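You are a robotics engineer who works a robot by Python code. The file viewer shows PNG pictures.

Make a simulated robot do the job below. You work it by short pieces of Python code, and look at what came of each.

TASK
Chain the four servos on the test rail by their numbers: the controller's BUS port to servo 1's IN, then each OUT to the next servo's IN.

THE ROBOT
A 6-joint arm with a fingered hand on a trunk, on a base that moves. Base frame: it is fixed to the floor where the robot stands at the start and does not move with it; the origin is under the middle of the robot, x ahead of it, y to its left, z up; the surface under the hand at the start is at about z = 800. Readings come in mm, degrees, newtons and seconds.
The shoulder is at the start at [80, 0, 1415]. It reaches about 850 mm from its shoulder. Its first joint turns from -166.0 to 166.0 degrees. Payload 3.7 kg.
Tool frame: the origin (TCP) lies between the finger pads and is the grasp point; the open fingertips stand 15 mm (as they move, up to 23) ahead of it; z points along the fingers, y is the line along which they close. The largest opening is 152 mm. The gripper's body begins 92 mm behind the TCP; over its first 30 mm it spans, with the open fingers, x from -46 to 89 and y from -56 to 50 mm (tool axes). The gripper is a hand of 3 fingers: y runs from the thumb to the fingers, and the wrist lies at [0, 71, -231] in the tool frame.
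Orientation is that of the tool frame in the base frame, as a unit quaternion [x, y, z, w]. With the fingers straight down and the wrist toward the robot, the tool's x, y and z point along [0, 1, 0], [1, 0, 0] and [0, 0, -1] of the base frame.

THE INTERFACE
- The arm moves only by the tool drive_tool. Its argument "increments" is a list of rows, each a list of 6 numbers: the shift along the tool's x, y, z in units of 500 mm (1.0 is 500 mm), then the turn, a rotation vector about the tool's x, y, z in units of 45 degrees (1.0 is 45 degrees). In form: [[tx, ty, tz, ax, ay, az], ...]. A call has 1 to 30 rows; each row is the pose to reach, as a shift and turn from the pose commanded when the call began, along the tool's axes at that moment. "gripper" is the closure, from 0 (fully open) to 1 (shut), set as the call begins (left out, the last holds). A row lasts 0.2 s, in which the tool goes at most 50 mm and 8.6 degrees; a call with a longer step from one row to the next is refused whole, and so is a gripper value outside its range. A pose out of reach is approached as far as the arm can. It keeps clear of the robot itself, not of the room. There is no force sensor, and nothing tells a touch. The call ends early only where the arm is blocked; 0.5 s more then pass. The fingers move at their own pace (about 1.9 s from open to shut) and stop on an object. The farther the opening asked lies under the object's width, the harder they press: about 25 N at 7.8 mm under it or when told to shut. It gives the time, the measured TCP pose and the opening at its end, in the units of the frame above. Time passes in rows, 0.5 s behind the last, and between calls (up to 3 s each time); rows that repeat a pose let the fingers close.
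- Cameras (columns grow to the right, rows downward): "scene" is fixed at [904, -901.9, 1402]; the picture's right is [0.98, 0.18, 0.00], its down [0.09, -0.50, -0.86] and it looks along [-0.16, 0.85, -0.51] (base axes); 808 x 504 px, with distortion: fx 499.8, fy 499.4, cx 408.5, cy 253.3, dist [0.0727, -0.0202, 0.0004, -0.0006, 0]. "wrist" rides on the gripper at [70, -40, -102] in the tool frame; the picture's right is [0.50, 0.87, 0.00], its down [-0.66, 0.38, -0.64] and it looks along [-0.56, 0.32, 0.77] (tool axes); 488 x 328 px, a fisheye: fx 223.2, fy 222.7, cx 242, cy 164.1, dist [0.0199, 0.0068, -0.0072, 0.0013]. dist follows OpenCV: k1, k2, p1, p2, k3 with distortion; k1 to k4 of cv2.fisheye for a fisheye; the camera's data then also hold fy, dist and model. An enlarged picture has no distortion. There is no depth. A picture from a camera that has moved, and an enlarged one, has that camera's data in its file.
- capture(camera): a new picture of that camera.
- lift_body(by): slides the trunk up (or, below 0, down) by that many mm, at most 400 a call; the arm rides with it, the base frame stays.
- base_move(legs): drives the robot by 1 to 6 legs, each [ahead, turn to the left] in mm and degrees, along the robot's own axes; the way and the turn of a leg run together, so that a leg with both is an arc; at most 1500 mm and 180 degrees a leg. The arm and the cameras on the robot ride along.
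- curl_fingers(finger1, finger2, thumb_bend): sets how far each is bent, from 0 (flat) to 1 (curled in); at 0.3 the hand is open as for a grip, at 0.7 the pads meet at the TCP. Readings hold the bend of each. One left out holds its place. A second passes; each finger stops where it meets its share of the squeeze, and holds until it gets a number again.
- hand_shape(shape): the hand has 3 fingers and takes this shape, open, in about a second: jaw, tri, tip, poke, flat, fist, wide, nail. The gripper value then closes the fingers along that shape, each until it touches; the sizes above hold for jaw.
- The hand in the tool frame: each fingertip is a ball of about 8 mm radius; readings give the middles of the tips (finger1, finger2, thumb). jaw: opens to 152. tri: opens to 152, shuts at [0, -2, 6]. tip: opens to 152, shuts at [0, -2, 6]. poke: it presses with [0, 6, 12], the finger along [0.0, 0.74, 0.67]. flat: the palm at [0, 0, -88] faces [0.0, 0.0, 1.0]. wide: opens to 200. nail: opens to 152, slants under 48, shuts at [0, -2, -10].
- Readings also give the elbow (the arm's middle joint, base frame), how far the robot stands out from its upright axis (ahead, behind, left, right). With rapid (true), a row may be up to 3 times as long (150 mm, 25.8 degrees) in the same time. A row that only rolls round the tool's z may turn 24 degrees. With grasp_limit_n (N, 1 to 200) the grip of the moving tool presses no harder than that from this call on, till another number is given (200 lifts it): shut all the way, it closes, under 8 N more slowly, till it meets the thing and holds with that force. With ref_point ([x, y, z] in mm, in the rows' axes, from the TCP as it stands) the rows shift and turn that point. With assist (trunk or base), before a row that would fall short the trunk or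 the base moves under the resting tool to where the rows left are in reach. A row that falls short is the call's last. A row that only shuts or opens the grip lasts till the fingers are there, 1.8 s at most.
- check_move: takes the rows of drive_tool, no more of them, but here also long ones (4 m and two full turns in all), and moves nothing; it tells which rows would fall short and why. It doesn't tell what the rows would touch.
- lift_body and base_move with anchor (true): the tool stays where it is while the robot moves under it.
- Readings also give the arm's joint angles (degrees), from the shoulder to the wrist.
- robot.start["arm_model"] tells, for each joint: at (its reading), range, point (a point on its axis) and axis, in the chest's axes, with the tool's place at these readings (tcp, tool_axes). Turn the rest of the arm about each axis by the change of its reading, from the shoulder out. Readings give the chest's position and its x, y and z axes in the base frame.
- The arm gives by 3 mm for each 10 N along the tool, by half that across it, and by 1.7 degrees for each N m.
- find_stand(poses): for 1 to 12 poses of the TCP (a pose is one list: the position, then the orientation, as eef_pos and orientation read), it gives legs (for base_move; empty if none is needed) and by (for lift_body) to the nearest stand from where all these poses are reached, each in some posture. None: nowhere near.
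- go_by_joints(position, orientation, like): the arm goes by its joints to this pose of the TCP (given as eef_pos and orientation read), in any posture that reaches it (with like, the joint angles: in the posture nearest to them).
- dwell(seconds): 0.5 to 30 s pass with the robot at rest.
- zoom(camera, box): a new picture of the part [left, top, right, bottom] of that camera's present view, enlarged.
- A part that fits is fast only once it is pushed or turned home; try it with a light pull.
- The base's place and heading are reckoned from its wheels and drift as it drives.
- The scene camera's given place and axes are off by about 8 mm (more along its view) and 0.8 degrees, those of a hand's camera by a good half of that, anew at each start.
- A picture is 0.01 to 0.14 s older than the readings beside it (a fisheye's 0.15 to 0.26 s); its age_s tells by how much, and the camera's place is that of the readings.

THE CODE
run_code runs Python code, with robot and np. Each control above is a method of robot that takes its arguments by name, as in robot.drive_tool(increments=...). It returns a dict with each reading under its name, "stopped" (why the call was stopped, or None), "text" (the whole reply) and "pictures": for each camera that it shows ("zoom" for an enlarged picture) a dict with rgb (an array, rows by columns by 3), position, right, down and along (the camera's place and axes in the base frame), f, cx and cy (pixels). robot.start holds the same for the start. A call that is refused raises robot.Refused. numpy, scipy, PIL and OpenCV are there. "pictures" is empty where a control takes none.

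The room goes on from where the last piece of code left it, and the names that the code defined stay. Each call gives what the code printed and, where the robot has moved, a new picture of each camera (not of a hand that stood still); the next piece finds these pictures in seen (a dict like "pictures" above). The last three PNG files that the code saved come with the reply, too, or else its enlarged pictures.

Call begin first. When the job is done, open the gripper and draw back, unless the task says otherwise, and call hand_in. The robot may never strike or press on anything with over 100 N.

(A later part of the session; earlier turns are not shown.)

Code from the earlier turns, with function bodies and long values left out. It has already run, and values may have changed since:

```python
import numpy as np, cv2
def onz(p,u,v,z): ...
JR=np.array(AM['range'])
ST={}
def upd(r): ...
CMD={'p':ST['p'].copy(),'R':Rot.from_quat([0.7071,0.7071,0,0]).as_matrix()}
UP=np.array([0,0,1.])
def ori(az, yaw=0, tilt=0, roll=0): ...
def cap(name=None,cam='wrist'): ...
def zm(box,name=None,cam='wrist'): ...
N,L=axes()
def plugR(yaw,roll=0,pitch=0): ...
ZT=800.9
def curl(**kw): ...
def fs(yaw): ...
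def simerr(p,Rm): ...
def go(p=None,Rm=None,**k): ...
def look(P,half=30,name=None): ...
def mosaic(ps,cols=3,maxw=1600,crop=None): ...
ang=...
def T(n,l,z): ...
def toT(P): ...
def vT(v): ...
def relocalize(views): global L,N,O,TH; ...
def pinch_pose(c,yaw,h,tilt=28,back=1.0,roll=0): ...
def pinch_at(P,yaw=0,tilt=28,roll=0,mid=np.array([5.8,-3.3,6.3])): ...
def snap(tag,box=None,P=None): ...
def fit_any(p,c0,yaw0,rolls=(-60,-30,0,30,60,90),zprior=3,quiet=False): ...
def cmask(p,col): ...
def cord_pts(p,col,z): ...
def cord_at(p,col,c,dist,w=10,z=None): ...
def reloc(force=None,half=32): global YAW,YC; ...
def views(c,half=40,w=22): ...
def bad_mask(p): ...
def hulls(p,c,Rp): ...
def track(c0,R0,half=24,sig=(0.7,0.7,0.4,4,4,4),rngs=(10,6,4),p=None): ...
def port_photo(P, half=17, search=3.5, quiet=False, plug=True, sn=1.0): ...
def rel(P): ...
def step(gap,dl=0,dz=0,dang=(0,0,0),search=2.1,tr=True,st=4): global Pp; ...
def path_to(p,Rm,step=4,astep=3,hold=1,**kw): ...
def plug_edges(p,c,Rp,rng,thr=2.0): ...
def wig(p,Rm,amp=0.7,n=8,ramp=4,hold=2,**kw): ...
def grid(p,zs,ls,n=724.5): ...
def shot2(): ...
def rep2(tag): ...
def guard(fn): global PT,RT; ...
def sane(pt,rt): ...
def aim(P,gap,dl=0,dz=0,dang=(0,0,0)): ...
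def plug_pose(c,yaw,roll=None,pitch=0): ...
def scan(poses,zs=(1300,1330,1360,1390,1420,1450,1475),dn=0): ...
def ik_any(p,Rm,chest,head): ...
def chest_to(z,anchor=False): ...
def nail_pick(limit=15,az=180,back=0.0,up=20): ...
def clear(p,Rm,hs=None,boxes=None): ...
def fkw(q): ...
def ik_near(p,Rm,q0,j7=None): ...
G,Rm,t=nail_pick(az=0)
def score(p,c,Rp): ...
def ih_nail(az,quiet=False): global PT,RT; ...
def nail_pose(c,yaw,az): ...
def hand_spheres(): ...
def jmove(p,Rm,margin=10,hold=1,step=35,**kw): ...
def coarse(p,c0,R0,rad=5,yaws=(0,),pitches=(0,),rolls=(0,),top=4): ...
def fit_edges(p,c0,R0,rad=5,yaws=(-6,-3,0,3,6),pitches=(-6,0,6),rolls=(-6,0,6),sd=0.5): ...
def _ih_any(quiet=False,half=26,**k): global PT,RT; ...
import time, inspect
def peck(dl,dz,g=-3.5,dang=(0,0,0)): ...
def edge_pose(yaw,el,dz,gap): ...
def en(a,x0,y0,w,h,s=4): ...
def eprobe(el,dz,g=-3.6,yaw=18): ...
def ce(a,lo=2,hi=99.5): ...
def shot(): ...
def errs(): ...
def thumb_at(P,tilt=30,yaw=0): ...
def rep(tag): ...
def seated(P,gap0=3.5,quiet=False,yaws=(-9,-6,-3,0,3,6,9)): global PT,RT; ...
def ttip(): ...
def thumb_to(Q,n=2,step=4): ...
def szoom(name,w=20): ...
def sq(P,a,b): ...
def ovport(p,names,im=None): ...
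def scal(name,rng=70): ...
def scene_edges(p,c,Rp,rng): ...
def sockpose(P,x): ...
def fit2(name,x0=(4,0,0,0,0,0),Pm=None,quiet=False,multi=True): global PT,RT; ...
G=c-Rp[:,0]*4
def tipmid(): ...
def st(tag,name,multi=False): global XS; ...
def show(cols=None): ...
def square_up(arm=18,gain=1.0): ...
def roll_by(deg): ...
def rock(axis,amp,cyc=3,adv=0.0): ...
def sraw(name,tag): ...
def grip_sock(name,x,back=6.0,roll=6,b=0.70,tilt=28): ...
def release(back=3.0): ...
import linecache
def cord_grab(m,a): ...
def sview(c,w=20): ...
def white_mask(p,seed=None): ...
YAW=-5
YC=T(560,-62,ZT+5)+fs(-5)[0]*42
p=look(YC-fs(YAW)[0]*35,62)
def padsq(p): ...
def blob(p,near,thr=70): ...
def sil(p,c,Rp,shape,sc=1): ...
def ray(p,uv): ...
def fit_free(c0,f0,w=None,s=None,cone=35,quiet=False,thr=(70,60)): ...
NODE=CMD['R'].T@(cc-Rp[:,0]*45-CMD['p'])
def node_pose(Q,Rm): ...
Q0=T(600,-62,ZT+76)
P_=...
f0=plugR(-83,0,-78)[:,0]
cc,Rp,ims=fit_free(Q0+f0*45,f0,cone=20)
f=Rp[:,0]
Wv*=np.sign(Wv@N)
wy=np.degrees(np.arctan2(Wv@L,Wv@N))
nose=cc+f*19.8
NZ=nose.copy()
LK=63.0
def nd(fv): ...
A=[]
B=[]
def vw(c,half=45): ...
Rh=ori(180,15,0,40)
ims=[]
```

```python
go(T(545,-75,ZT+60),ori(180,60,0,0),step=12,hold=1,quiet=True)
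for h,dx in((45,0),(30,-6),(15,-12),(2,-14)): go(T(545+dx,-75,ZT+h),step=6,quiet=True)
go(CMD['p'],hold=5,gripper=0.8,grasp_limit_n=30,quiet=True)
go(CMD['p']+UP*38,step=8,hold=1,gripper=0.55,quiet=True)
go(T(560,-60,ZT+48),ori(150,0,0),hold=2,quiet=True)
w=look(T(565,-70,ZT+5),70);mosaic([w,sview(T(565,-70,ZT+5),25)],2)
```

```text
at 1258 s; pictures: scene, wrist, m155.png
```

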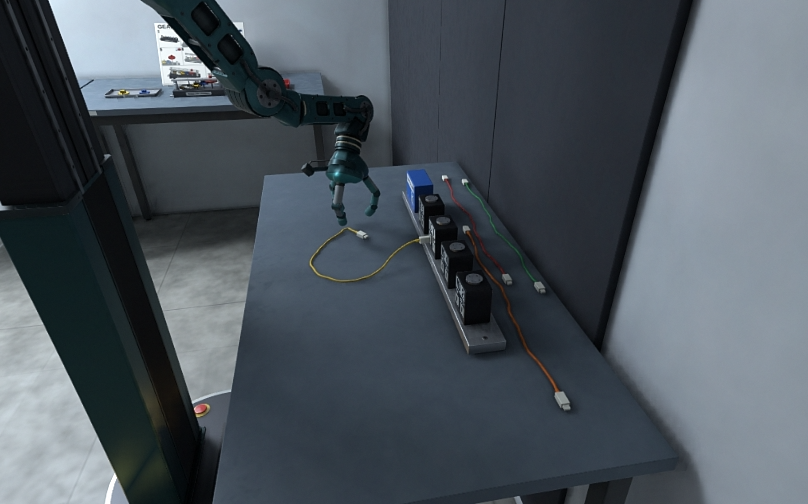

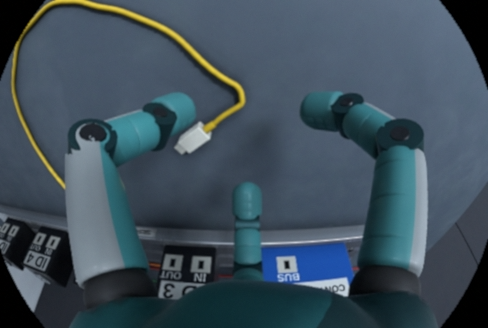

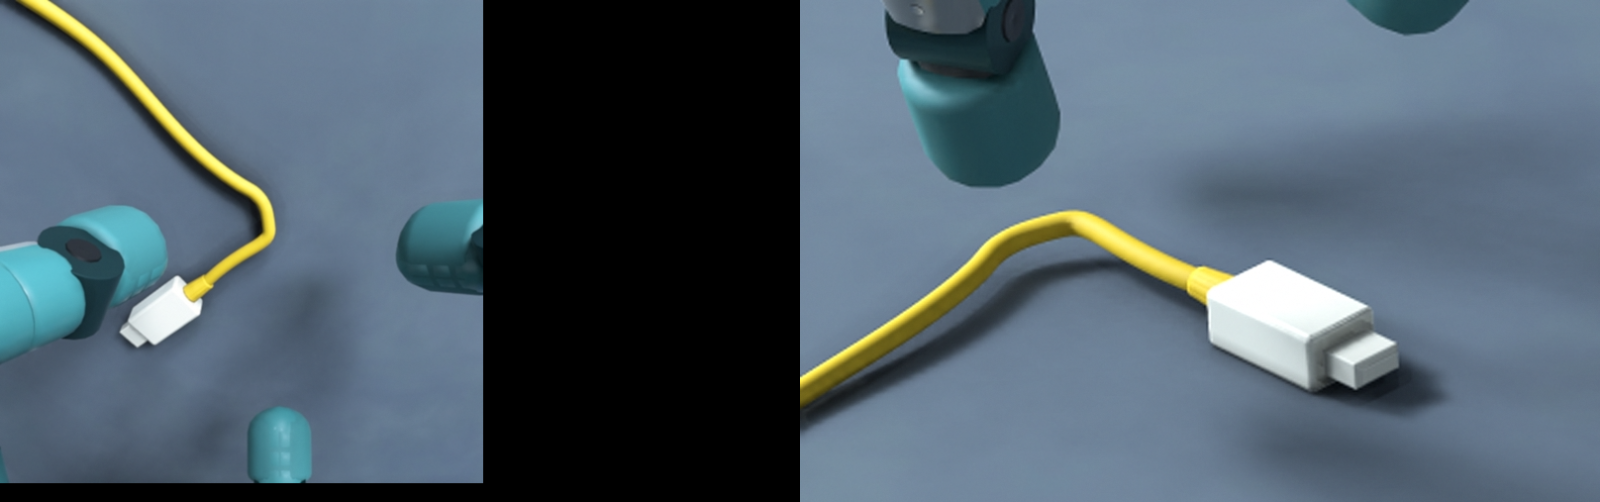

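```python
def trace(p,col,start,d0,z,n=24,ds=4.0):
    X=cord_pts(p,col,z);P=[start.copy()];d=d0.copy();P[0][2]=z
    for k in range(n):
        v=X-P[-1];r=np.linalg.norm(v,axis=1);ok=(abs(r-ds)<1.0)&(v@d>0.2*r)
        if ok.sum()<3:break
        u=v[ok].mean(0);d=u/np.linalg.norm(u);P.append(P[-1]+d*ds)
    P=np.array(P);D=np.diff(P,axis=0);return P,np.degrees(np.arctan2(-D@L,-D@N))
YC=onz(w,163,312,ZT+5);YAW=-42
t=reloc(force=0,half=30)
p=look(YC-fs(YAW)[0]*35,65)
P_,ang=trace(p,'y',YC-fs(YAW)[0]*22,-fs(YAW)[0],ZT+5);print(np.round(ang));print(toT(P_[5:13]).round(0))
```

```text
Traceback (most recent call last):
  File "code242", line 8, in <module>
    YC=onz(w,163,312,ZT+5);YAW=-42
  File "code2", line 16, in onz
    o,d=ray(p,u,v); return o+d*(z-o[2])/d[2]
        ~~~^^^^^^^
TypeError: ray() takes 2 positional arguments but 3 were given
at 1258 s; pictures: none, as the robot has not moved
```

```python
import re,collections
ks=sorted([k for k in linecache.cache if str(k).startswith('code')],key=lambda k:int(k[4:]))
df=collections.defaultdict(list)
for k in ks:
    for nm in re.findall(r'^def (\w+)',''.join(linecache.cache[k][2]),re.M): df[nm].append(int(k[4:]))
print({k:v for k,v in df.items() if min(v)<186 and max(v)>=186})
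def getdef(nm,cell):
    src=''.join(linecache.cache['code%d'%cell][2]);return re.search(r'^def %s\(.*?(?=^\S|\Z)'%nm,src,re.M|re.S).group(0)
ray2=ray
exec(getdef('ray',[c_ for c_ in df['ray'] if c_<186][-1]))
exec(getdef('fit_free',df['fit_free'][-1]).replace('ray(','ray2('))
YC=onz(w,163,312,ZT+5);YAW=-42
t=reloc(force=0,half=30)
p=look(YC-fs(YAW)[0]*35,65)
P_,ang=trace(p,'y',YC-fs(YAW)[0]*22,-fs(YAW)[0],ZT+5);print(np.round(ang));print(toT(P_[5:13]).round(0))
```

```text
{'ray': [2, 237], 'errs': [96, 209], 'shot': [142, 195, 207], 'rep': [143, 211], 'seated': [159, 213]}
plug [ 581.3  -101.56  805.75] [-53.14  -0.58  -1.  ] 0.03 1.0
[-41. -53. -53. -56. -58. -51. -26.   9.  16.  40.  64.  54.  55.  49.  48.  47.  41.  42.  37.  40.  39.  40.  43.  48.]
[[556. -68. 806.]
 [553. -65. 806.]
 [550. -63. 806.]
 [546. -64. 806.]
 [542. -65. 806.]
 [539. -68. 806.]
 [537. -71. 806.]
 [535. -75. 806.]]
at 1258 s; pictures: 2160_zoom.png, 2161_zoom.png
```

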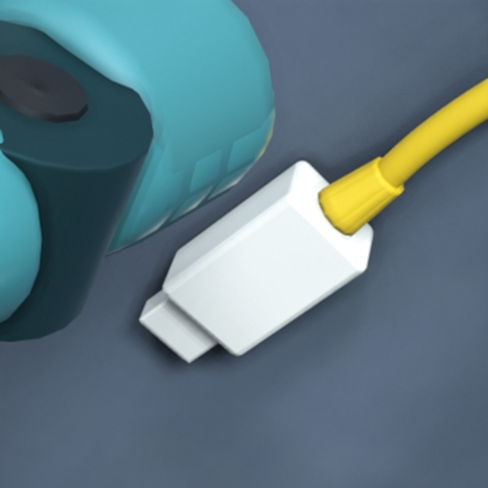

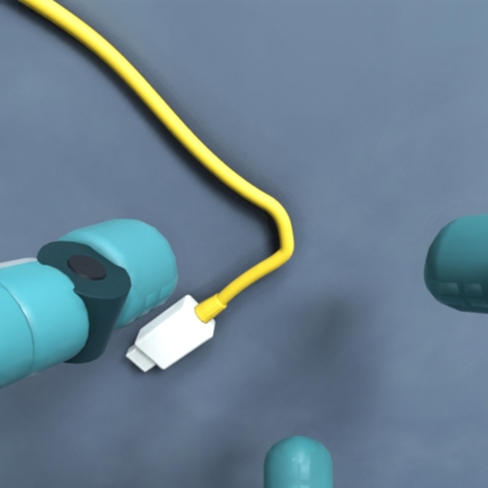

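```python
TIPS={}
for g in (0.5,0.6,0.68,0.75):
    r=go(CMD['p'],hold=4,gripper=g,quiet=True);TIPS[g]=np.array(r['fingertips']);print(g,r['fingertips'],r['opening'])
fP,sP=fs(YAW)
OB=np.vstack([P_[:,:2],[(YC+fP*x_+sP*y_)[:2] for x_ in(-18,-12,-6,0,6,12) for y_ in ((-5,5) if x_>-13 else (0,))],[(YC+fP*18+sP*y_)[:2] for y_ in(-2.5,2.5)]])
apex=T(545,-64,0)
for g in (0.6,0.68,0.75):
    best=None
    for ya in range(-25,36,5):
        Rm=ori(120,ya,0);fa,sa=fs(ya)
        for sh in range(5,45,1):
            for al in(-6,-3,0,3,6):
                p_=apex-sa*sh+fa*al;tp=p_+TIPS[g]@Rm.T;m_=1e9
                for k in range(3):
                    dd=(tp[k]-p_)[:2];dd/=np.linalg.norm(dd)
                    for e_ in(0,8,16):m_=min(m_,np.linalg.norm(OB-tp[k,:2]-dd*e_,axis=1).min()+e_*0.2)
                from matplotlib.path import Path as MP_
                poly=MP_(np.vstack([(YC+fP*120)[:2],YC[:2],P_[:,:2]]));ins=poly.contains_points(tp[:,:2])
                if (not ins[0]) and ins[1] and ins[2] and (best is None or m_>best[0]):best=(m_,ya,sh,al)
    print(g,best)
```

```text
0.5 [[40.5, 23.5, 5.6], [-39.9, 23.6, 6.3], [0.0, -46.6, 5.8]] 76.1
0.6 [[33.3, 18.9, -1.7], [-33.1, 19.4, -1.0], [0.4, -38.7, -1.0]] 60.2
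0.68 [[28.2, 16.2, -10.1], [-28.2, 15.6, -9.8], [0.5, -33.6, -8.8]] 48.3
0.75 [[23.3, 13.2, -8.6], [-24.9, 14.2, -9.6], [0.2, -27.2, -10.0]] 37.6
Traceback (most recent call last):
  File "code244", line 17, in <module>
    from matplotlib.path import Path as MP_
ModuleNotFoundError: No module named 'matplotlib'
at 1264 s; pictures: scene, wrist
```

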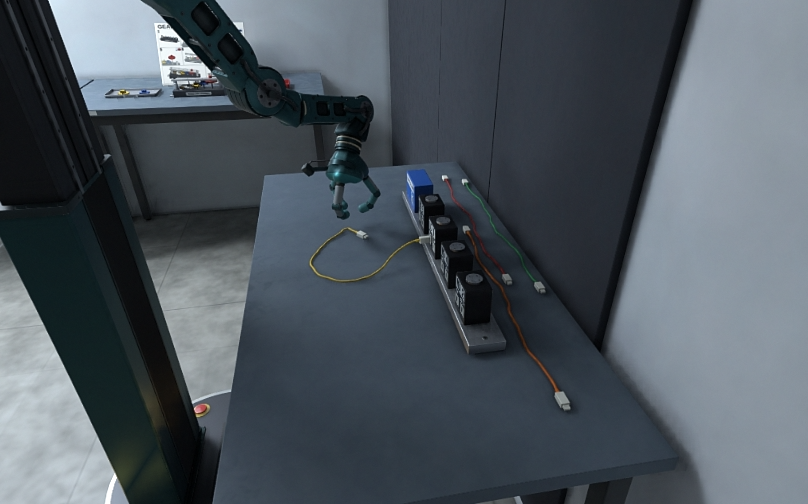

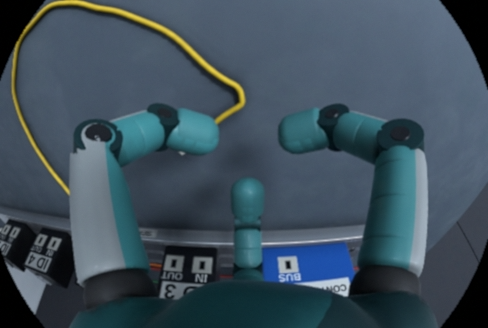

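```python
upd(robot.hand_shape(shape='jaw'));go(CMD['p'],hold=1,grasp_limit_n=30,quiet=True)
curl(finger1=0.0,finger2=0.0,thumb_bend=0.62)
fP,sP=fs(YAW);side=-sP
O_=YC+side*7-fP*1.0;O_[2]=ZT
def tp(x,z): return O_+side*x+UP*z
Rh=ori(150,-15,0);TT=np.array(ST['r']['fingertips'][2])
print(simerr(tp(4,36)-Rh@TT,Rh),simerr(tp(15,10)-Rh@TT,Rh))
go(tp(4,36)-Rh@TT,Rh,hold=2,quiet=True)
t=reloc(force=0,half=26);fP,sP=fs(YAW);side=-sP;O_=YC+side*7-fP*1.0;O_[2]=ZT
thumb_to(tp(3.7,22),2)
A=[];B=[]
def vw2():
    A.append(sview(YC+UP*4,12)['rgb'][14:494,164:644]);B.append(look(YC+side*4,26)['rgb'][4:484,4:484]);d=ttip()-O_;print('tip x %.1f z %.1f'%(d@side,d[2]),errs()[0],ST['r']['fingertips'][2])
vw2();off=CMD['p']-ttip()
path_to(tp(3.7,16.4)+off,Rh,step=2);vw2()
path_to(tp(8.7,15.1)+off,Rh,step=1.5);vw2()
mosaic(A+B,3)
```

```text
tips [[98.9, 56.8, -11.7], [-98.7, 56.4, -11.7], [0.4, -39.3, 12.9]] [0.01, 0.01, 0.3]
(2.444827230798966e-13, array([ -28.62,   34.56,    0.  ,   36.  ,  -11.09, -109.05,  -16.4 ])) (1.093155826399754e-12, array([-28.41,  37.14,   0.  ,  24.15, -10.76, -99.92, -14.77]))
plug [ 580.96 -101.1   805.67] [-53.12   0.56   1.93] 0.005 1.0
thumb at [0.57 0.64 0.44] [-0.5, -17.8, 2.0]
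tip x 2.9 z 22.4 [1.05 0.14 0.53] [-0.5, -17.8, 2.0]
tip x 1.5 z 16.8 [ 0.11  1.59 -1.83] [0.4, -15.6, -0.8]
tip x 8.7 z 13.9 [ 0.69  0.23 -0.63] [0.7, -17.4, 2.1]
at 1274 s; pictures: scene, wrist, m156.png
```

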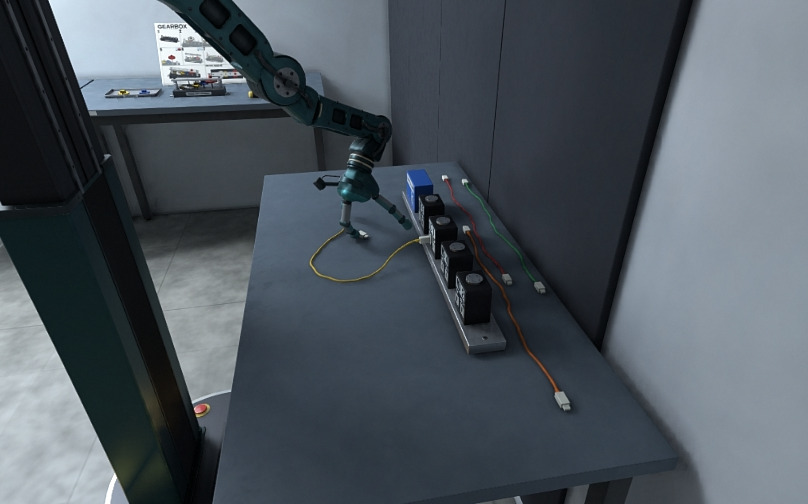

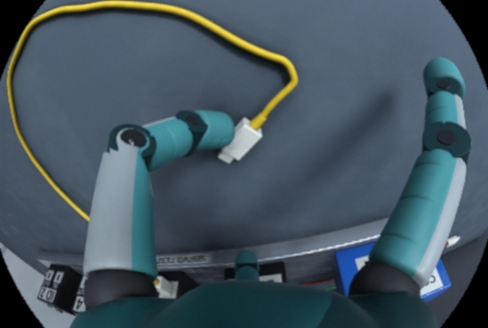

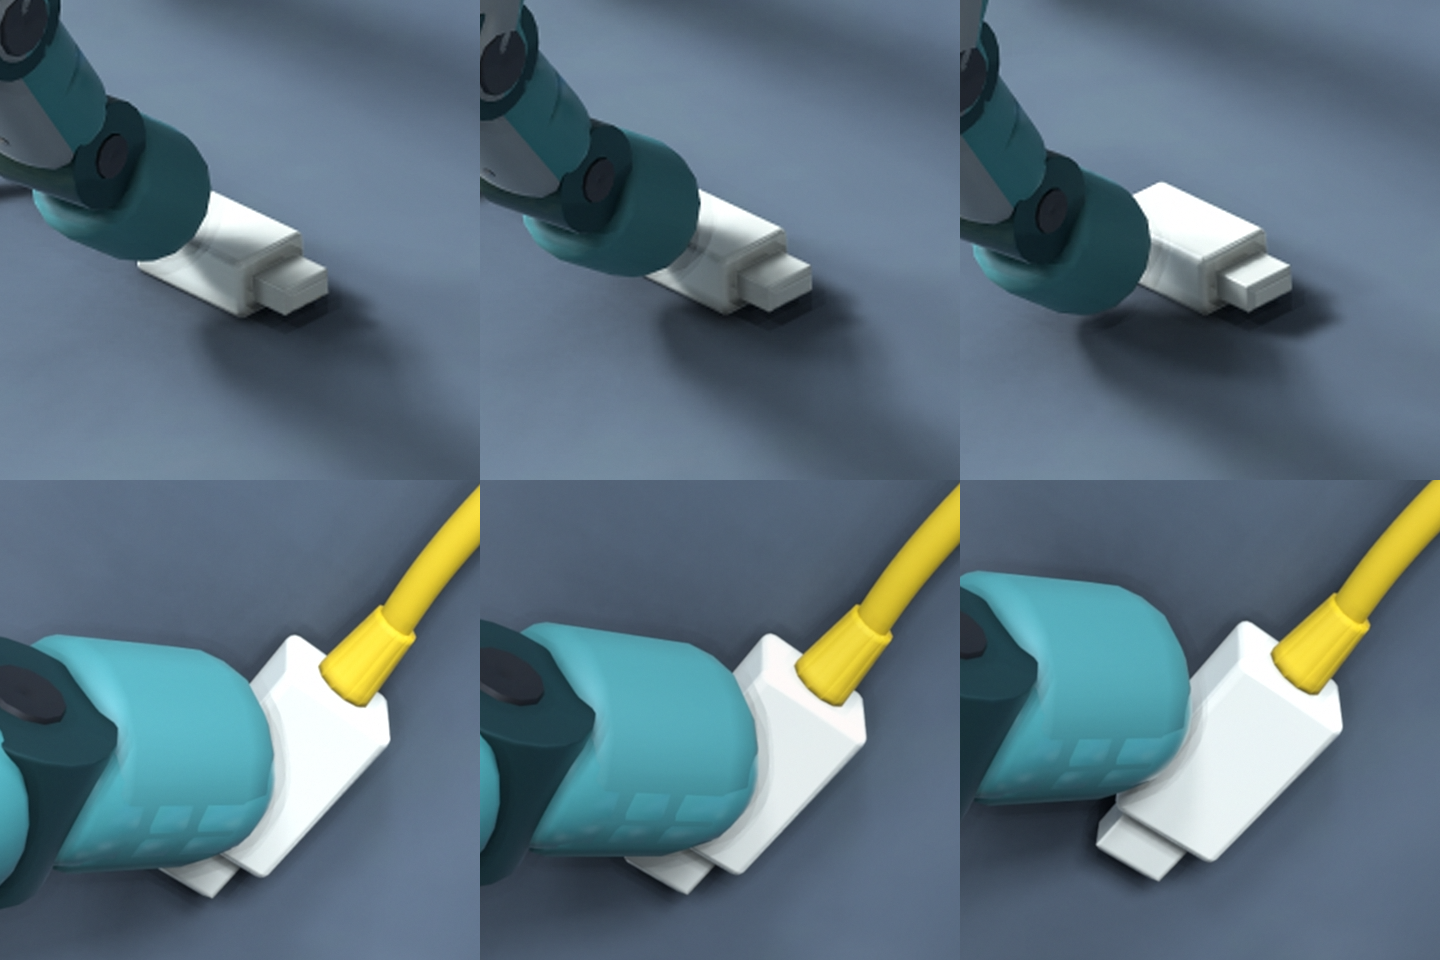

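```python
thumb_to(tp(9,22),1);thumb_to(tp(2.5,21),2)
A=[];B=[];off=CMD['p']-ttip()
path_to(tp(2.5,13.0)+off,Rh,step=2);vw2()
path_to(tp(5,12.6)+off,Rh,step=1.0);vw2()
path_to(tp(7.5,12.0)+off,Rh,step=1.0);vw2()
path_to(tp(10,11.0)+off,Rh,step=1.0);vw2()
mosaic(A+B,4)
```

```text
thumb at [-0.42  0.32  0.03] [0.7, -17.4, 2.1]
thumb at [ 0.1   0.43 -0.14] [0.7, -17.4, 2.1]
tip x 3.3 z 15.7 [-0.4   0.55 -0.98] [0.3, -17.4, -0.9]
tip x 5.8 z 11.5 [-0.03  1.18 -1.68] [-0.8, -18.2, 2.2]
tip x 7.2 z 12.4 [ 1.57  0.8  -0.18] [-0.8, -18.2, 2.2]
tip x 10.3 z 10.5 [ 1.13  0.46 -1.08] [-0.8, -18.2, 2.2]
at 1280 s; pictures: scene, wrist, m157.png
```

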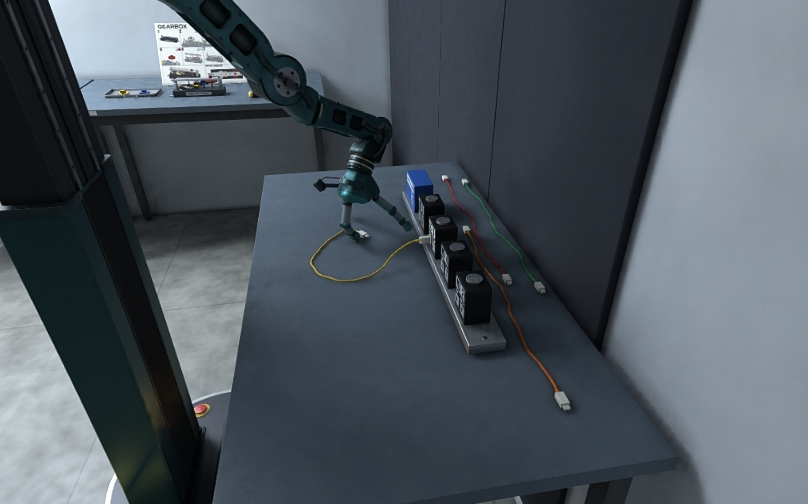

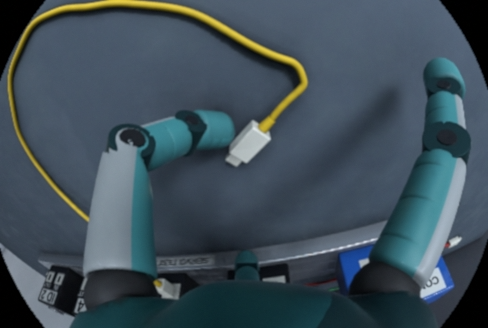

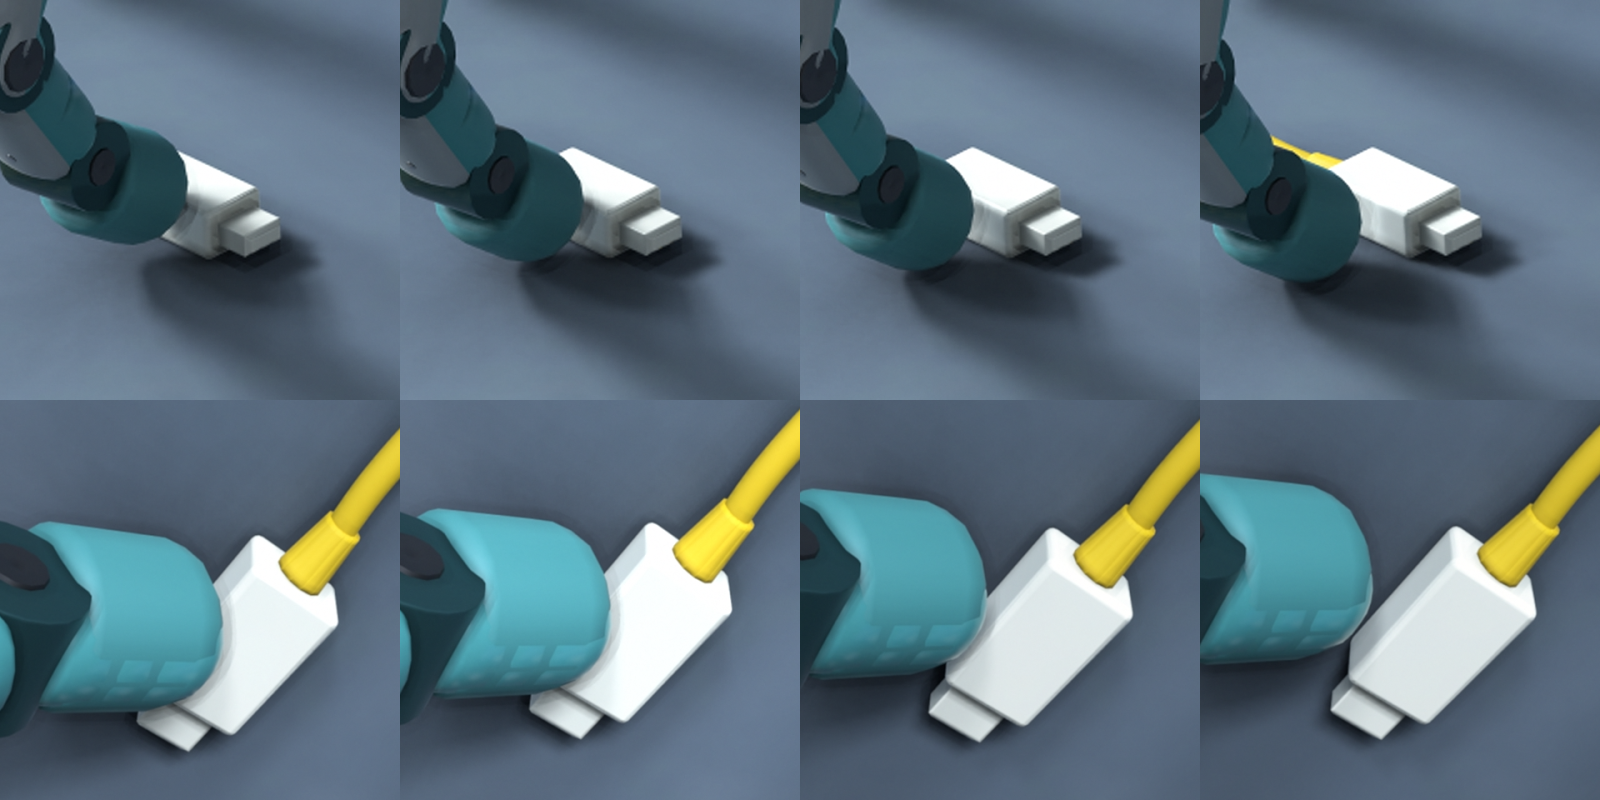

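```python
thumb_to(tp(12,24),1);go(CMD['p']+UP*10+side*8,hold=1,quiet=True)
t=reloc(force=0,half=26);fP,sP=fs(YAW);side=-sP;O_=YC+side*7-fP*1.0;O_[2]=ZT
thumb_to(tp(-0.5,22),2)
A=[];B=[];off=CMD['p']-ttip()
path_to(tp(-0.5,13.5)+off,Rh,step=2);vw2()
for x_,z_ in ((2.5,13.5),(5.5,13.2),(8.5,12.7)):
    path_to(tp(x_,z_)+off,Rh,step=1.0);vw2()
mosaic(A+B,4)
```

```text
thumb at [-1.25  0.32  0.14] [-0.8, -18.2, 2.2]
plug [584.41 -98.81 805.83] [-52.56  -0.74  -0.97] 0.031 0.84
thumb at [-0.09  0.34  0.34] [-0.8, -18.2, 2.2]
tip x -2.3 z 17.9 [-0.13  0.12  2.99] [0.8, -15.2, 0.6]
tip x -1.4 z 18.2 [0.73 0.49 0.89] [0.5, -14.1, -1.9]
tip x -1.0 z 19.7 [ 0.87  1.26 -1.11] [0.4, -12.0, -5.7]
tip x 10.6 z 14.8 [ 0.73  0.74 -0.41] [-0.1, -20.3, -0.5]
at 1291 s; pictures: scene, wrist, m158.png
```

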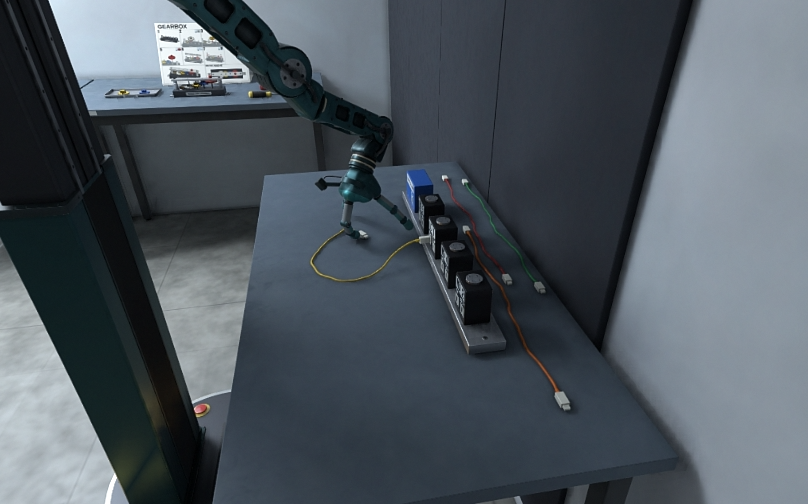

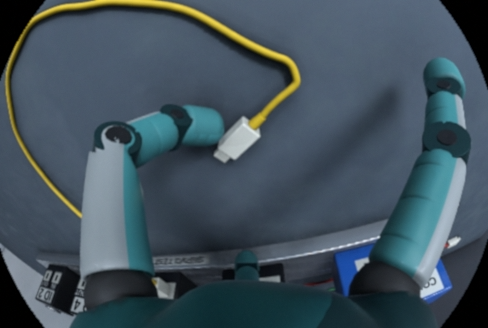

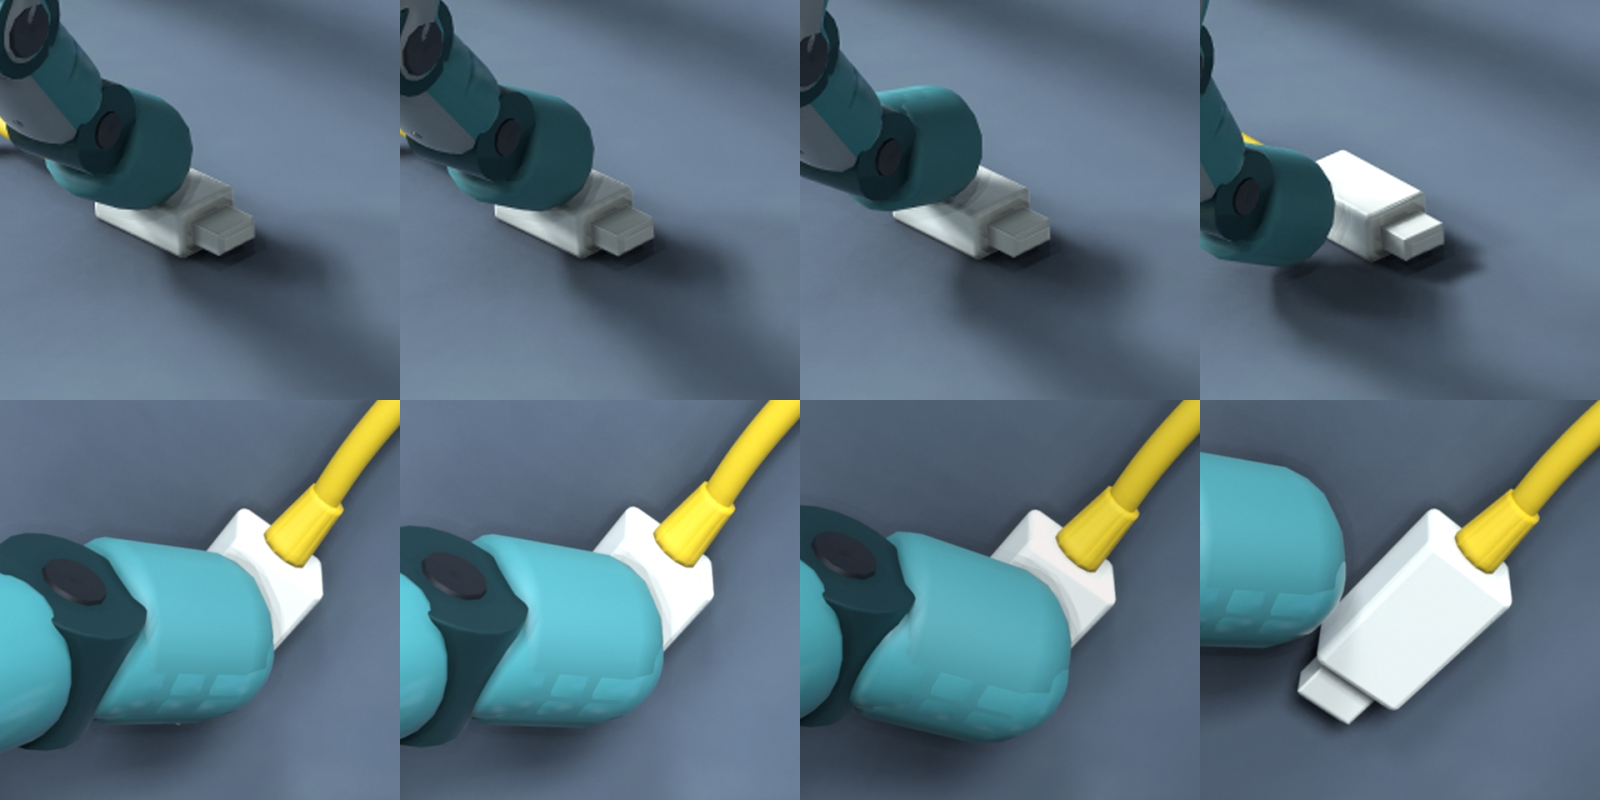

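```python
go(CMD['p']+UP*32+side*6,step=8,quiet=True)
go(YC+UP*50,ori(150,YAW+25,5),quiet=True)
print(simerr(YC+UP*50,ori(180,YAW,0)),simerr(YC+UP*50,ori(150,YAW,0)))
scan([(YC+UP*50,ori(180,YAW,0)),(YC-UP*6,ori(180,YAW,0)),(YC+UP*30,ori(180,YAW,0))],zs=(1430,1445,1460,1475))
```

```text
Traceback (most recent call last):
  File "code248", line 2, in <module>
    go(YC+UP*50,ori(150,YAW+25,5),quiet=True)
    ~~^^^^^^^^^^^^^^^^^^^^^^^^^^^^^^^^^^^^^^^
  File "code27", line 12, in go
    if w>1: raise RuntimeError('not reachable in sim %.1f %s'%(w,q))
            ^^^^^^^^^^^^^^^^^^^^^^^^^^^^^^^^^^^^^^^^^^^^^^^^^^^^^^^^
RuntimeError: not reachable in sim 6.5 [ -27.48   26.06    0.     51.79   -7.15 -115.     -4.34]
at 1293 s; pictures: scene, wrist
```

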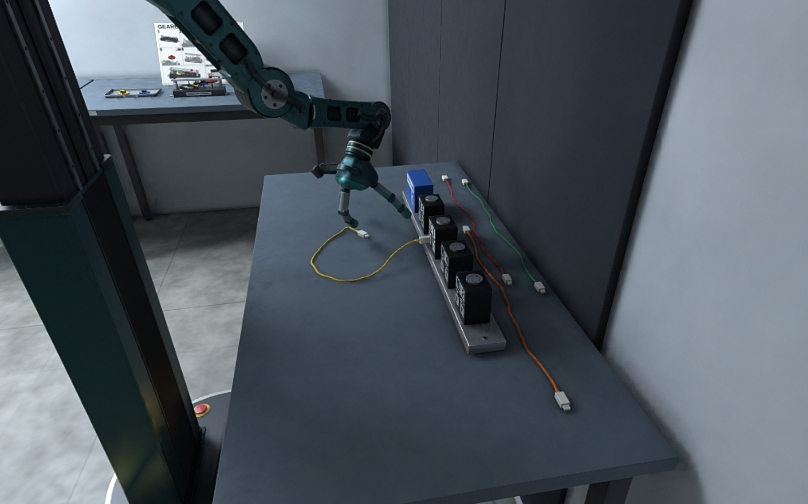

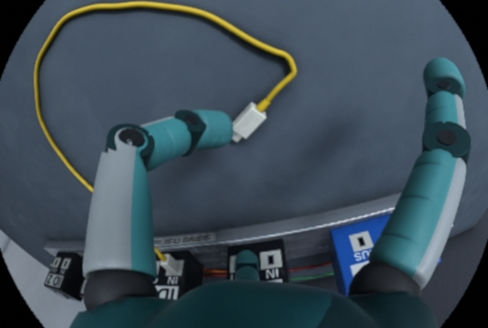

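```python
go(CMD['p']-N*20+UP*3,ori(150,-5,4),quiet=True)
upd(robot.hand_shape(shape='nail'))
go(YC+UP*42,ori(240,YAW,0),gripper=0.6,hold=6,quiet=True,grasp_limit_n=30)
t=reloc(force=0,half=30)
Rm=ori(240,YAW,0);fP,sP=fs(YAW)
# single finger (finger2) on the left, the two others on the right
G=YC-Rm@(np.array([np.cos(np.radians(150)),np.sin(np.radians(150)),0])*4.6);G[2]=ZT-1.0
go(G+UP*24,Rm,gripper=0.72,hold=3,quiet=True);go(G+UP*10,Rm,step=8,quiet=True);go(G,Rm,step=4,hold=1,quiet=True)
r=go(G,Rm,hold=8,gripper=1.0,grasp_limit_n=12,quiet=True)
r=go(G+UP*22,Rm,step=6,hold=1,quiet=True);print(r['fingertips'],r['opening'])
A=[];B=[];vw(YC+UP*22-fP*25,55);mosaic(A+B,2)
```

```text
Traceback (most recent call last):
  File "code249", line 1, in <module>
    go(CMD['p']-N*20+UP*3,ori(150,-5,4),quiet=True)
    ~~^^^^^^^^^^^^^^^^^^^^^^^^^^^^^^^^^^^^^^^^^^^^^
  File "code27", line 12, in go
    if w>1: raise RuntimeError('not reachable in sim %.1f %s'%(w,q))
            ^^^^^^^^^^^^^^^^^^^^^^^^^^^^^^^^^^^^^^^^^^^^^^^^^^^^^^^^
RuntimeError: not reachable in sim 5.3 [ -31.84   18.34    0.     63.54  -18.47 -115.    -25.07]
at 1293 s; pictures: none, as the robot has not moved
```

```python
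upd(robot.hand_shape(shape='nail'))
go(YC+UP*42,ori(240,YAW,0),gripper=0.6,hold=6,quiet=True,grasp_limit_n=30)
t=reloc(force=0,half=30)
Rm=ori(240,YAW,0);fP,sP=fs(YAW)
G=YC-Rm@(np.array([np.cos(np.radians(150)),np.sin(np.radians(150)),0])*4.6);G[2]=ZT-1.0
go(G+UP*24,Rm,gripper=0.72,hold=3,quiet=True);go(G+UP*10,Rm,step=8,quiet=True);go(G,Rm,step=4,hold=1,quiet=True)
r=go(G,Rm,hold=8,gripper=1.0,grasp_limit_n=12,quiet=True)
r=go(G+UP*22,Rm,step=6,hold=1,quiet=True);print(r['fingertips'],r['opening'])
A=[];B=[];vw(YC+UP*22-fP*25,55);mosaic(A+B,2)
```

```text
plug [584.11 -97.34 805.63] [-53.97   0.5   -0.15] 0.013 0.86
[[13.0, 7.2, -10.8], [-14.7, 9.1, -10.0], [-0.4, -18.1, -11.1]] 18.3
at 1304 s; pictures: scene, wrist, m159.png
```

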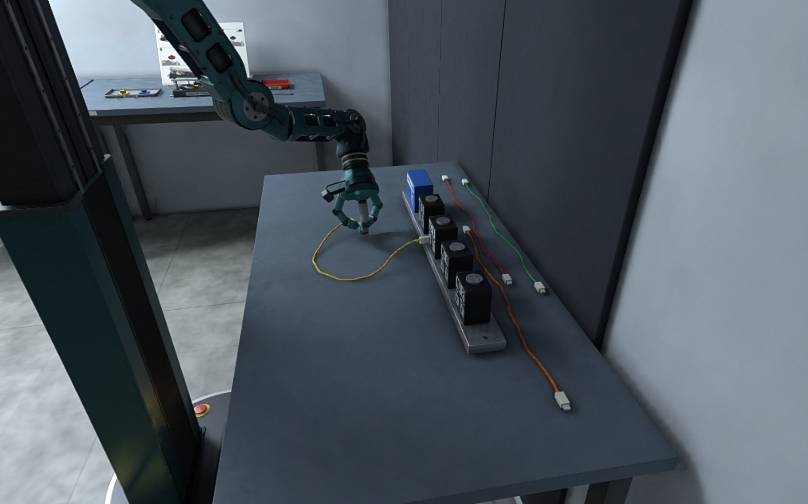

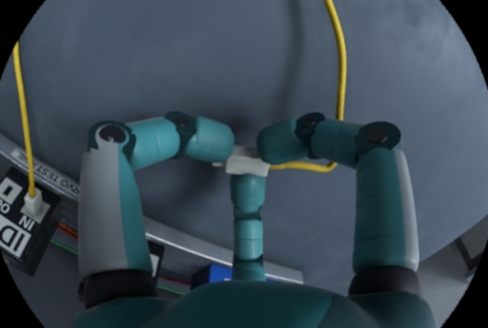

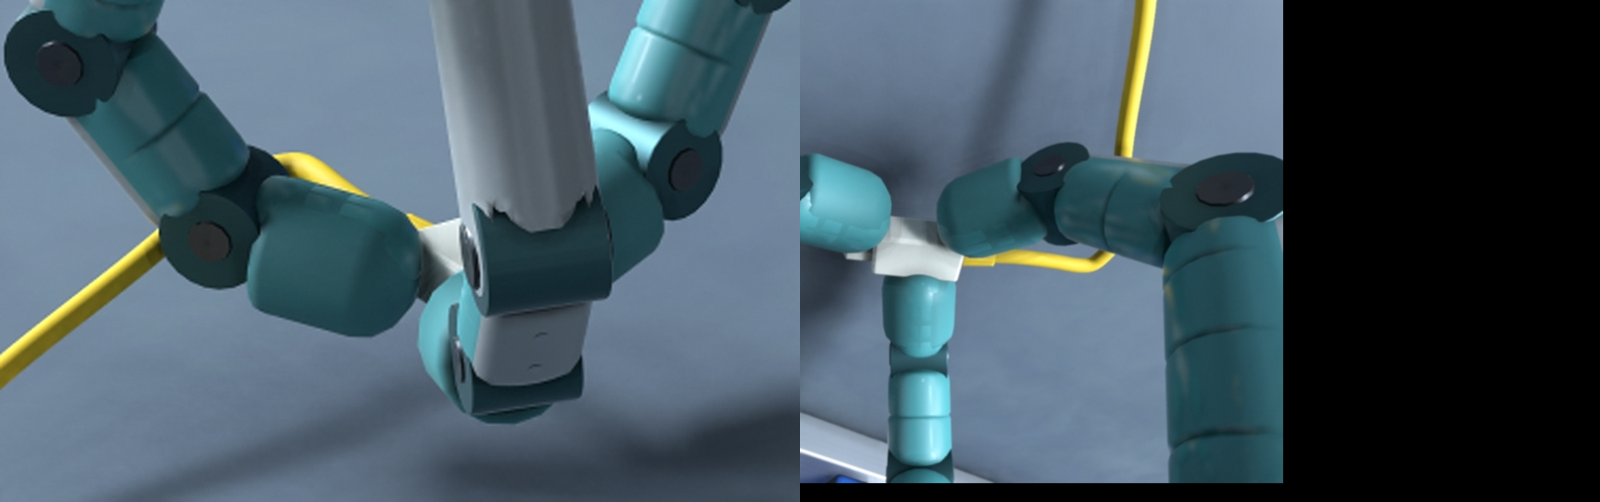

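```python
A=[];B=[];Q=T(590,-70,ZT+60)
for ro in (0,35,-35):
    P_=(Q,ori(240,0,0,ro));print(simerr(*P_)[0],clear(*P_));go(*P_,hold=3,quiet=True,astep=6)
    A.append(sview(Q-N*45,30)['rgb'][:,60:748]);B.append(cap()['rgb'])
mosaic(A+B,3,1800)
```

```text
9.583674098377673e-12 47.957230403111474
6.370152637097312e-12 32.64897533038766
7.184591160629547 37.19231937020493
Traceback (most recent call last):
  File "code251", line 3, in <module>
    P_=(Q,ori(240,0,0,ro));print(simerr(*P_)[0],clear(*P_));go(*P_,hold=3,quiet=True,astep=6)
                                                            ~~^^^^^^^^^^^^^^^^^^^^^^^^^^^^^^^
  File "code27", line 12, in go
    if w>1: raise RuntimeError('not reachable in sim %.1f %s'%(w,q))
            ^^^^^^^^^^^^^^^^^^^^^^^^^^^^^^^^^^^^^^^^^^^^^^^^^^^^^^^^
RuntimeError: not reachable in sim 7.2 [-50.29  39.41   0.    13.5  -62.04 -81.64 -84.91]
at 1309 s; pictures: scene, wrist, 2230_zoom.png, 2233_zoom.png
```

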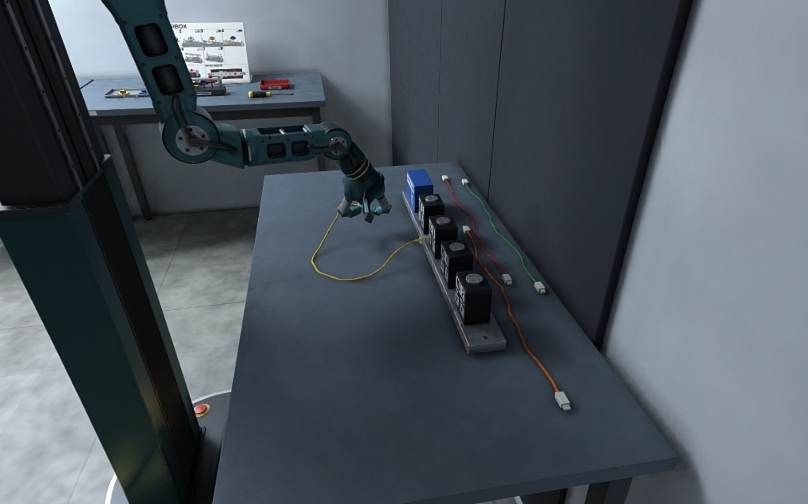

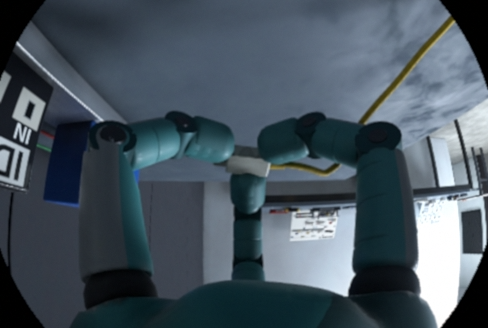

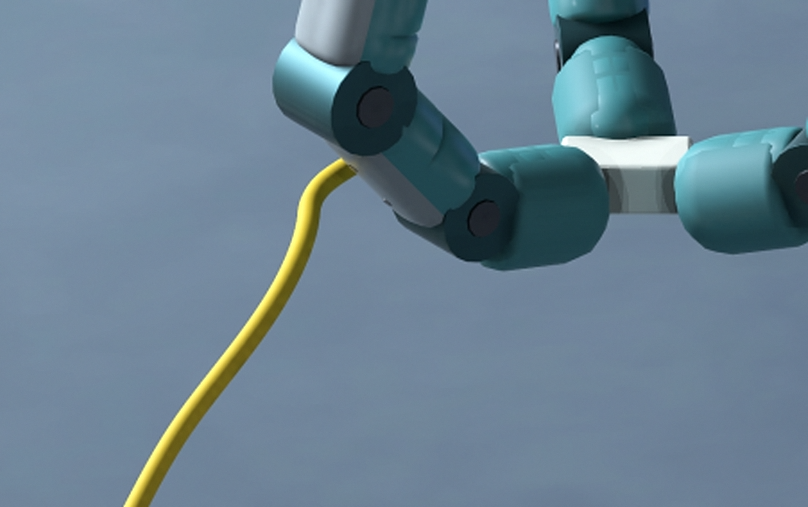

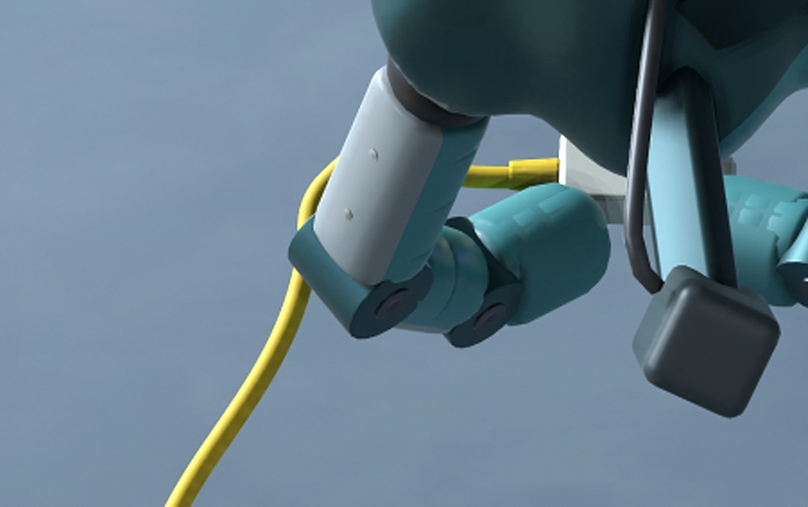

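```python
go(Q,ori(240,0,0,0),hold=1,quiet=True,astep=6)
print(JR)
cW=T(728,128,ZT+5)
poses=[(cW+UP*50,ori(240,0,0)),(cW-UP*6,ori(240,0,0)),(cW+UP*45,ori(150,0,8)),(cW+UP*8,ori(150,0,8)),pinch_pose(T(680,110,0),0,10,tilt=22),pinch_pose(T(680,110,0),0,50,tilt=22)]
scan(poses,zs=(1250,1280,1310,1340,1370,1400))
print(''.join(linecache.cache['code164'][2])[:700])
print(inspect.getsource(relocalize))
```

```text
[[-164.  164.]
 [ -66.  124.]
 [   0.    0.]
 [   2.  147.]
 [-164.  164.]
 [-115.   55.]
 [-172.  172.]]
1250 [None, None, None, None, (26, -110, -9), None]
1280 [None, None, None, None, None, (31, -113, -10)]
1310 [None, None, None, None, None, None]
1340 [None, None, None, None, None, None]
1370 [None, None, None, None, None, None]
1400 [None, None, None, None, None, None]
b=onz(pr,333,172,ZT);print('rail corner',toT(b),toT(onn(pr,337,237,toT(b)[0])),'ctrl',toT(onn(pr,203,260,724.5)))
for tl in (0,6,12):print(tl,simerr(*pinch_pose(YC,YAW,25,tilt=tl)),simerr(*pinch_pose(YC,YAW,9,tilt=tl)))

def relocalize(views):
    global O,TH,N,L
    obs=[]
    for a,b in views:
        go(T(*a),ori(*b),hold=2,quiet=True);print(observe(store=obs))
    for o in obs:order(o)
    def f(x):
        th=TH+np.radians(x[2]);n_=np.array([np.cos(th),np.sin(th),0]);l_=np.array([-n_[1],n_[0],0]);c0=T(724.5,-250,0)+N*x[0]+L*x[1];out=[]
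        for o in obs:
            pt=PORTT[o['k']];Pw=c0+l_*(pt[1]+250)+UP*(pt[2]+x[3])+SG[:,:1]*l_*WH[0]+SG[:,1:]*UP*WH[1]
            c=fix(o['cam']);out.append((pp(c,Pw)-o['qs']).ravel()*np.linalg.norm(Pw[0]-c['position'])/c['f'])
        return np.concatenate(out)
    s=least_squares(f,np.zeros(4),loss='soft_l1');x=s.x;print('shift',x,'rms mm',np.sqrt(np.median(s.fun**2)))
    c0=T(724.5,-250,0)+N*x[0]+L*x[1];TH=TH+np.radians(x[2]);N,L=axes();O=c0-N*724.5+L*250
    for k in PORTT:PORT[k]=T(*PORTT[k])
at 1311 s; pictures: scene, wrist
```

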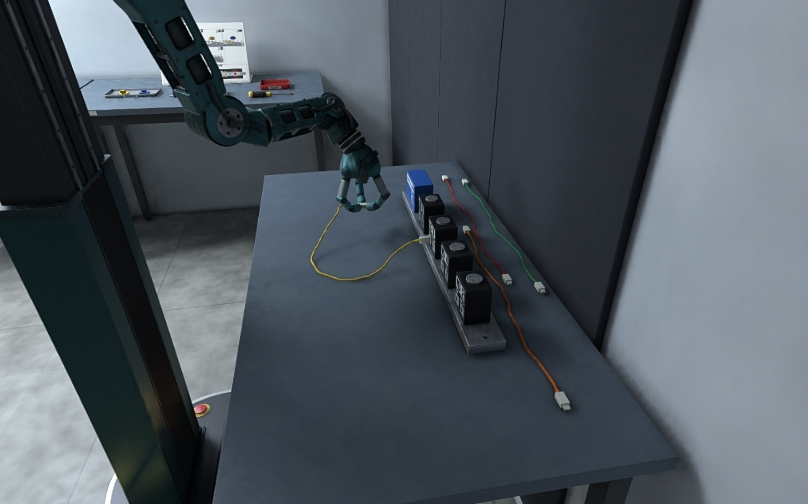

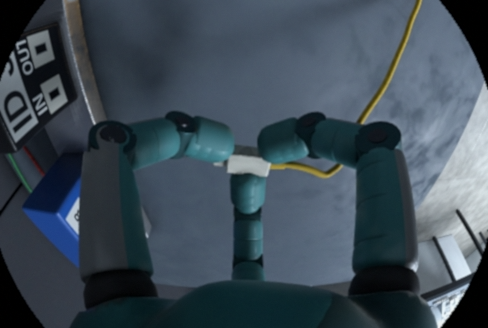

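```python
cW=T(728,-603,ZT+5)
poses=[(cW+UP*50,ori(240,0,0)),(cW-UP*6,ori(240,0,0)),(cW-UP*6,ori(180,0,0)),(cW+UP*45,ori(150,0,8)),(cW+UP*8,ori(150,0,8)),pinch_pose(T(680,-585,0),0,10,tilt=22),pinch_pose(T(680,-585,0),0,50,tilt=22)]
scan(poses,zs=(1250,1280,1310,1340,1370,1400,1430))
z=zm([455,320,525,365],cam='scene');mosaic([z],1)
```

```text
1250 [None, (53, -58, 171), (31, -68, -112), (41, -89, -91), (30, -81, -85), (78, -90, -94), (83, -97, -97)]
1280 [(58, -63, 171), (46, -51, 170), None, (33, -83, -86), None, (73, -85, -91), (79, -92, -95)]
1310 [(52, -57, 171), (35, -42, 169), None, None, None, (68, -80, -88), (75, -87, -92)]
1340 [(44, -50, 170), None, None, None, None, (61, -74, -85), (70, -81, -89)]
1370 [(33, -40, 168), None, None, None, None, (53, -67, -81), (63, -76, -86)]
1400 [None, None, None, None, None, (41, -60, -76), (56, -70, -83)]
1430 [None, None, None, None, None, (13, -45, -63), (45, -62, -78)]
at 1311 s; pictures: m160.png
```

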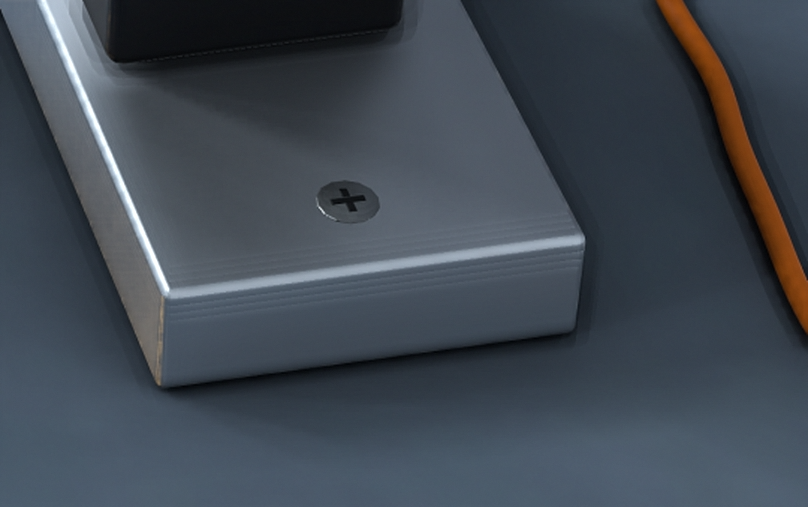

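```python
W1=(T(600,-300,ZT+70),ori(240,-25,0));W2=(T(630,-500,ZT+60),ori(240,-35,0));W3=(T(640,-585,ZT+40),ori(240,-35,0));W4=(T(640,-585,ZT),ori(240,-35,0))
scan([W1,W2,W3,W4,pinch_pose(T(640,-585,0),-20,10,tilt=15)],zs=(1280,1310,1340,1370,1400,1430,1460))
```

```text
1280 [(122, -104, -140), (101, -89, -149), (83, -77, -153), (77, -69, -151), (71, -100, -78)]
1310 [(118, -99, -137), (97, -84, -147), (78, -71, -151), (71, -64, -148), (66, -95, -74)]
1340 [(114, -93, -133), (92, -78, -145), (73, -66, -149), (64, -57, -146), (59, -90, -70)]
1370 [(109, -88, -130), (87, -73, -142), (67, -59, -147), (56, -50, -142), (50, -84, -66)]
1400 [(103, -82, -126), (81, -67, -139), (59, -53, -144), (45, -43, -138), (38, -76, -61)]
1430 [(97, -77, -123), (74, -61, -136), (49, -45, -139), (25, -31, -126), None]
1460 [(91, -71, -119), (66, -55, -133), (34, -36, -132), None, None]
at 1311 s; pictures: none, as the robot has not moved
```

```python
go(T(590,-180,ZT+75),ori(240,-15,0),step=25,quiet=True);go(*W1,step=25,quiet=True)
chest_to(1350,anchor=True)
go(*W2,step=25,quiet=True);go(*W3,step=20,hold=2)
print(ST['r']['fingertips'])
```

```text
tcp(T) [ 599.83 -298.69  871.1 ] err [-0.17  1.31  0.2 ] 0.19 deg q [  -1.1    4.6    0.   112.9  -32.4  -92.2 -132.4] open 18.5
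chest [ 251.3 -167.3 1349. ]
tcp(T) [ 639.48 -584.3   840.8 ] err [-0.52  0.7  -0.1 ] 0.33 deg q [  37.1   27.2    0.    72.6  -19.5  -64.3 -149.2] open 18.4
[[12.8, 7.1, -11.4], [-14.2, 8.1, -11.2], [0.0, -17.7, -11.2]]
at 1321 s; pictures: scene, wrist
```

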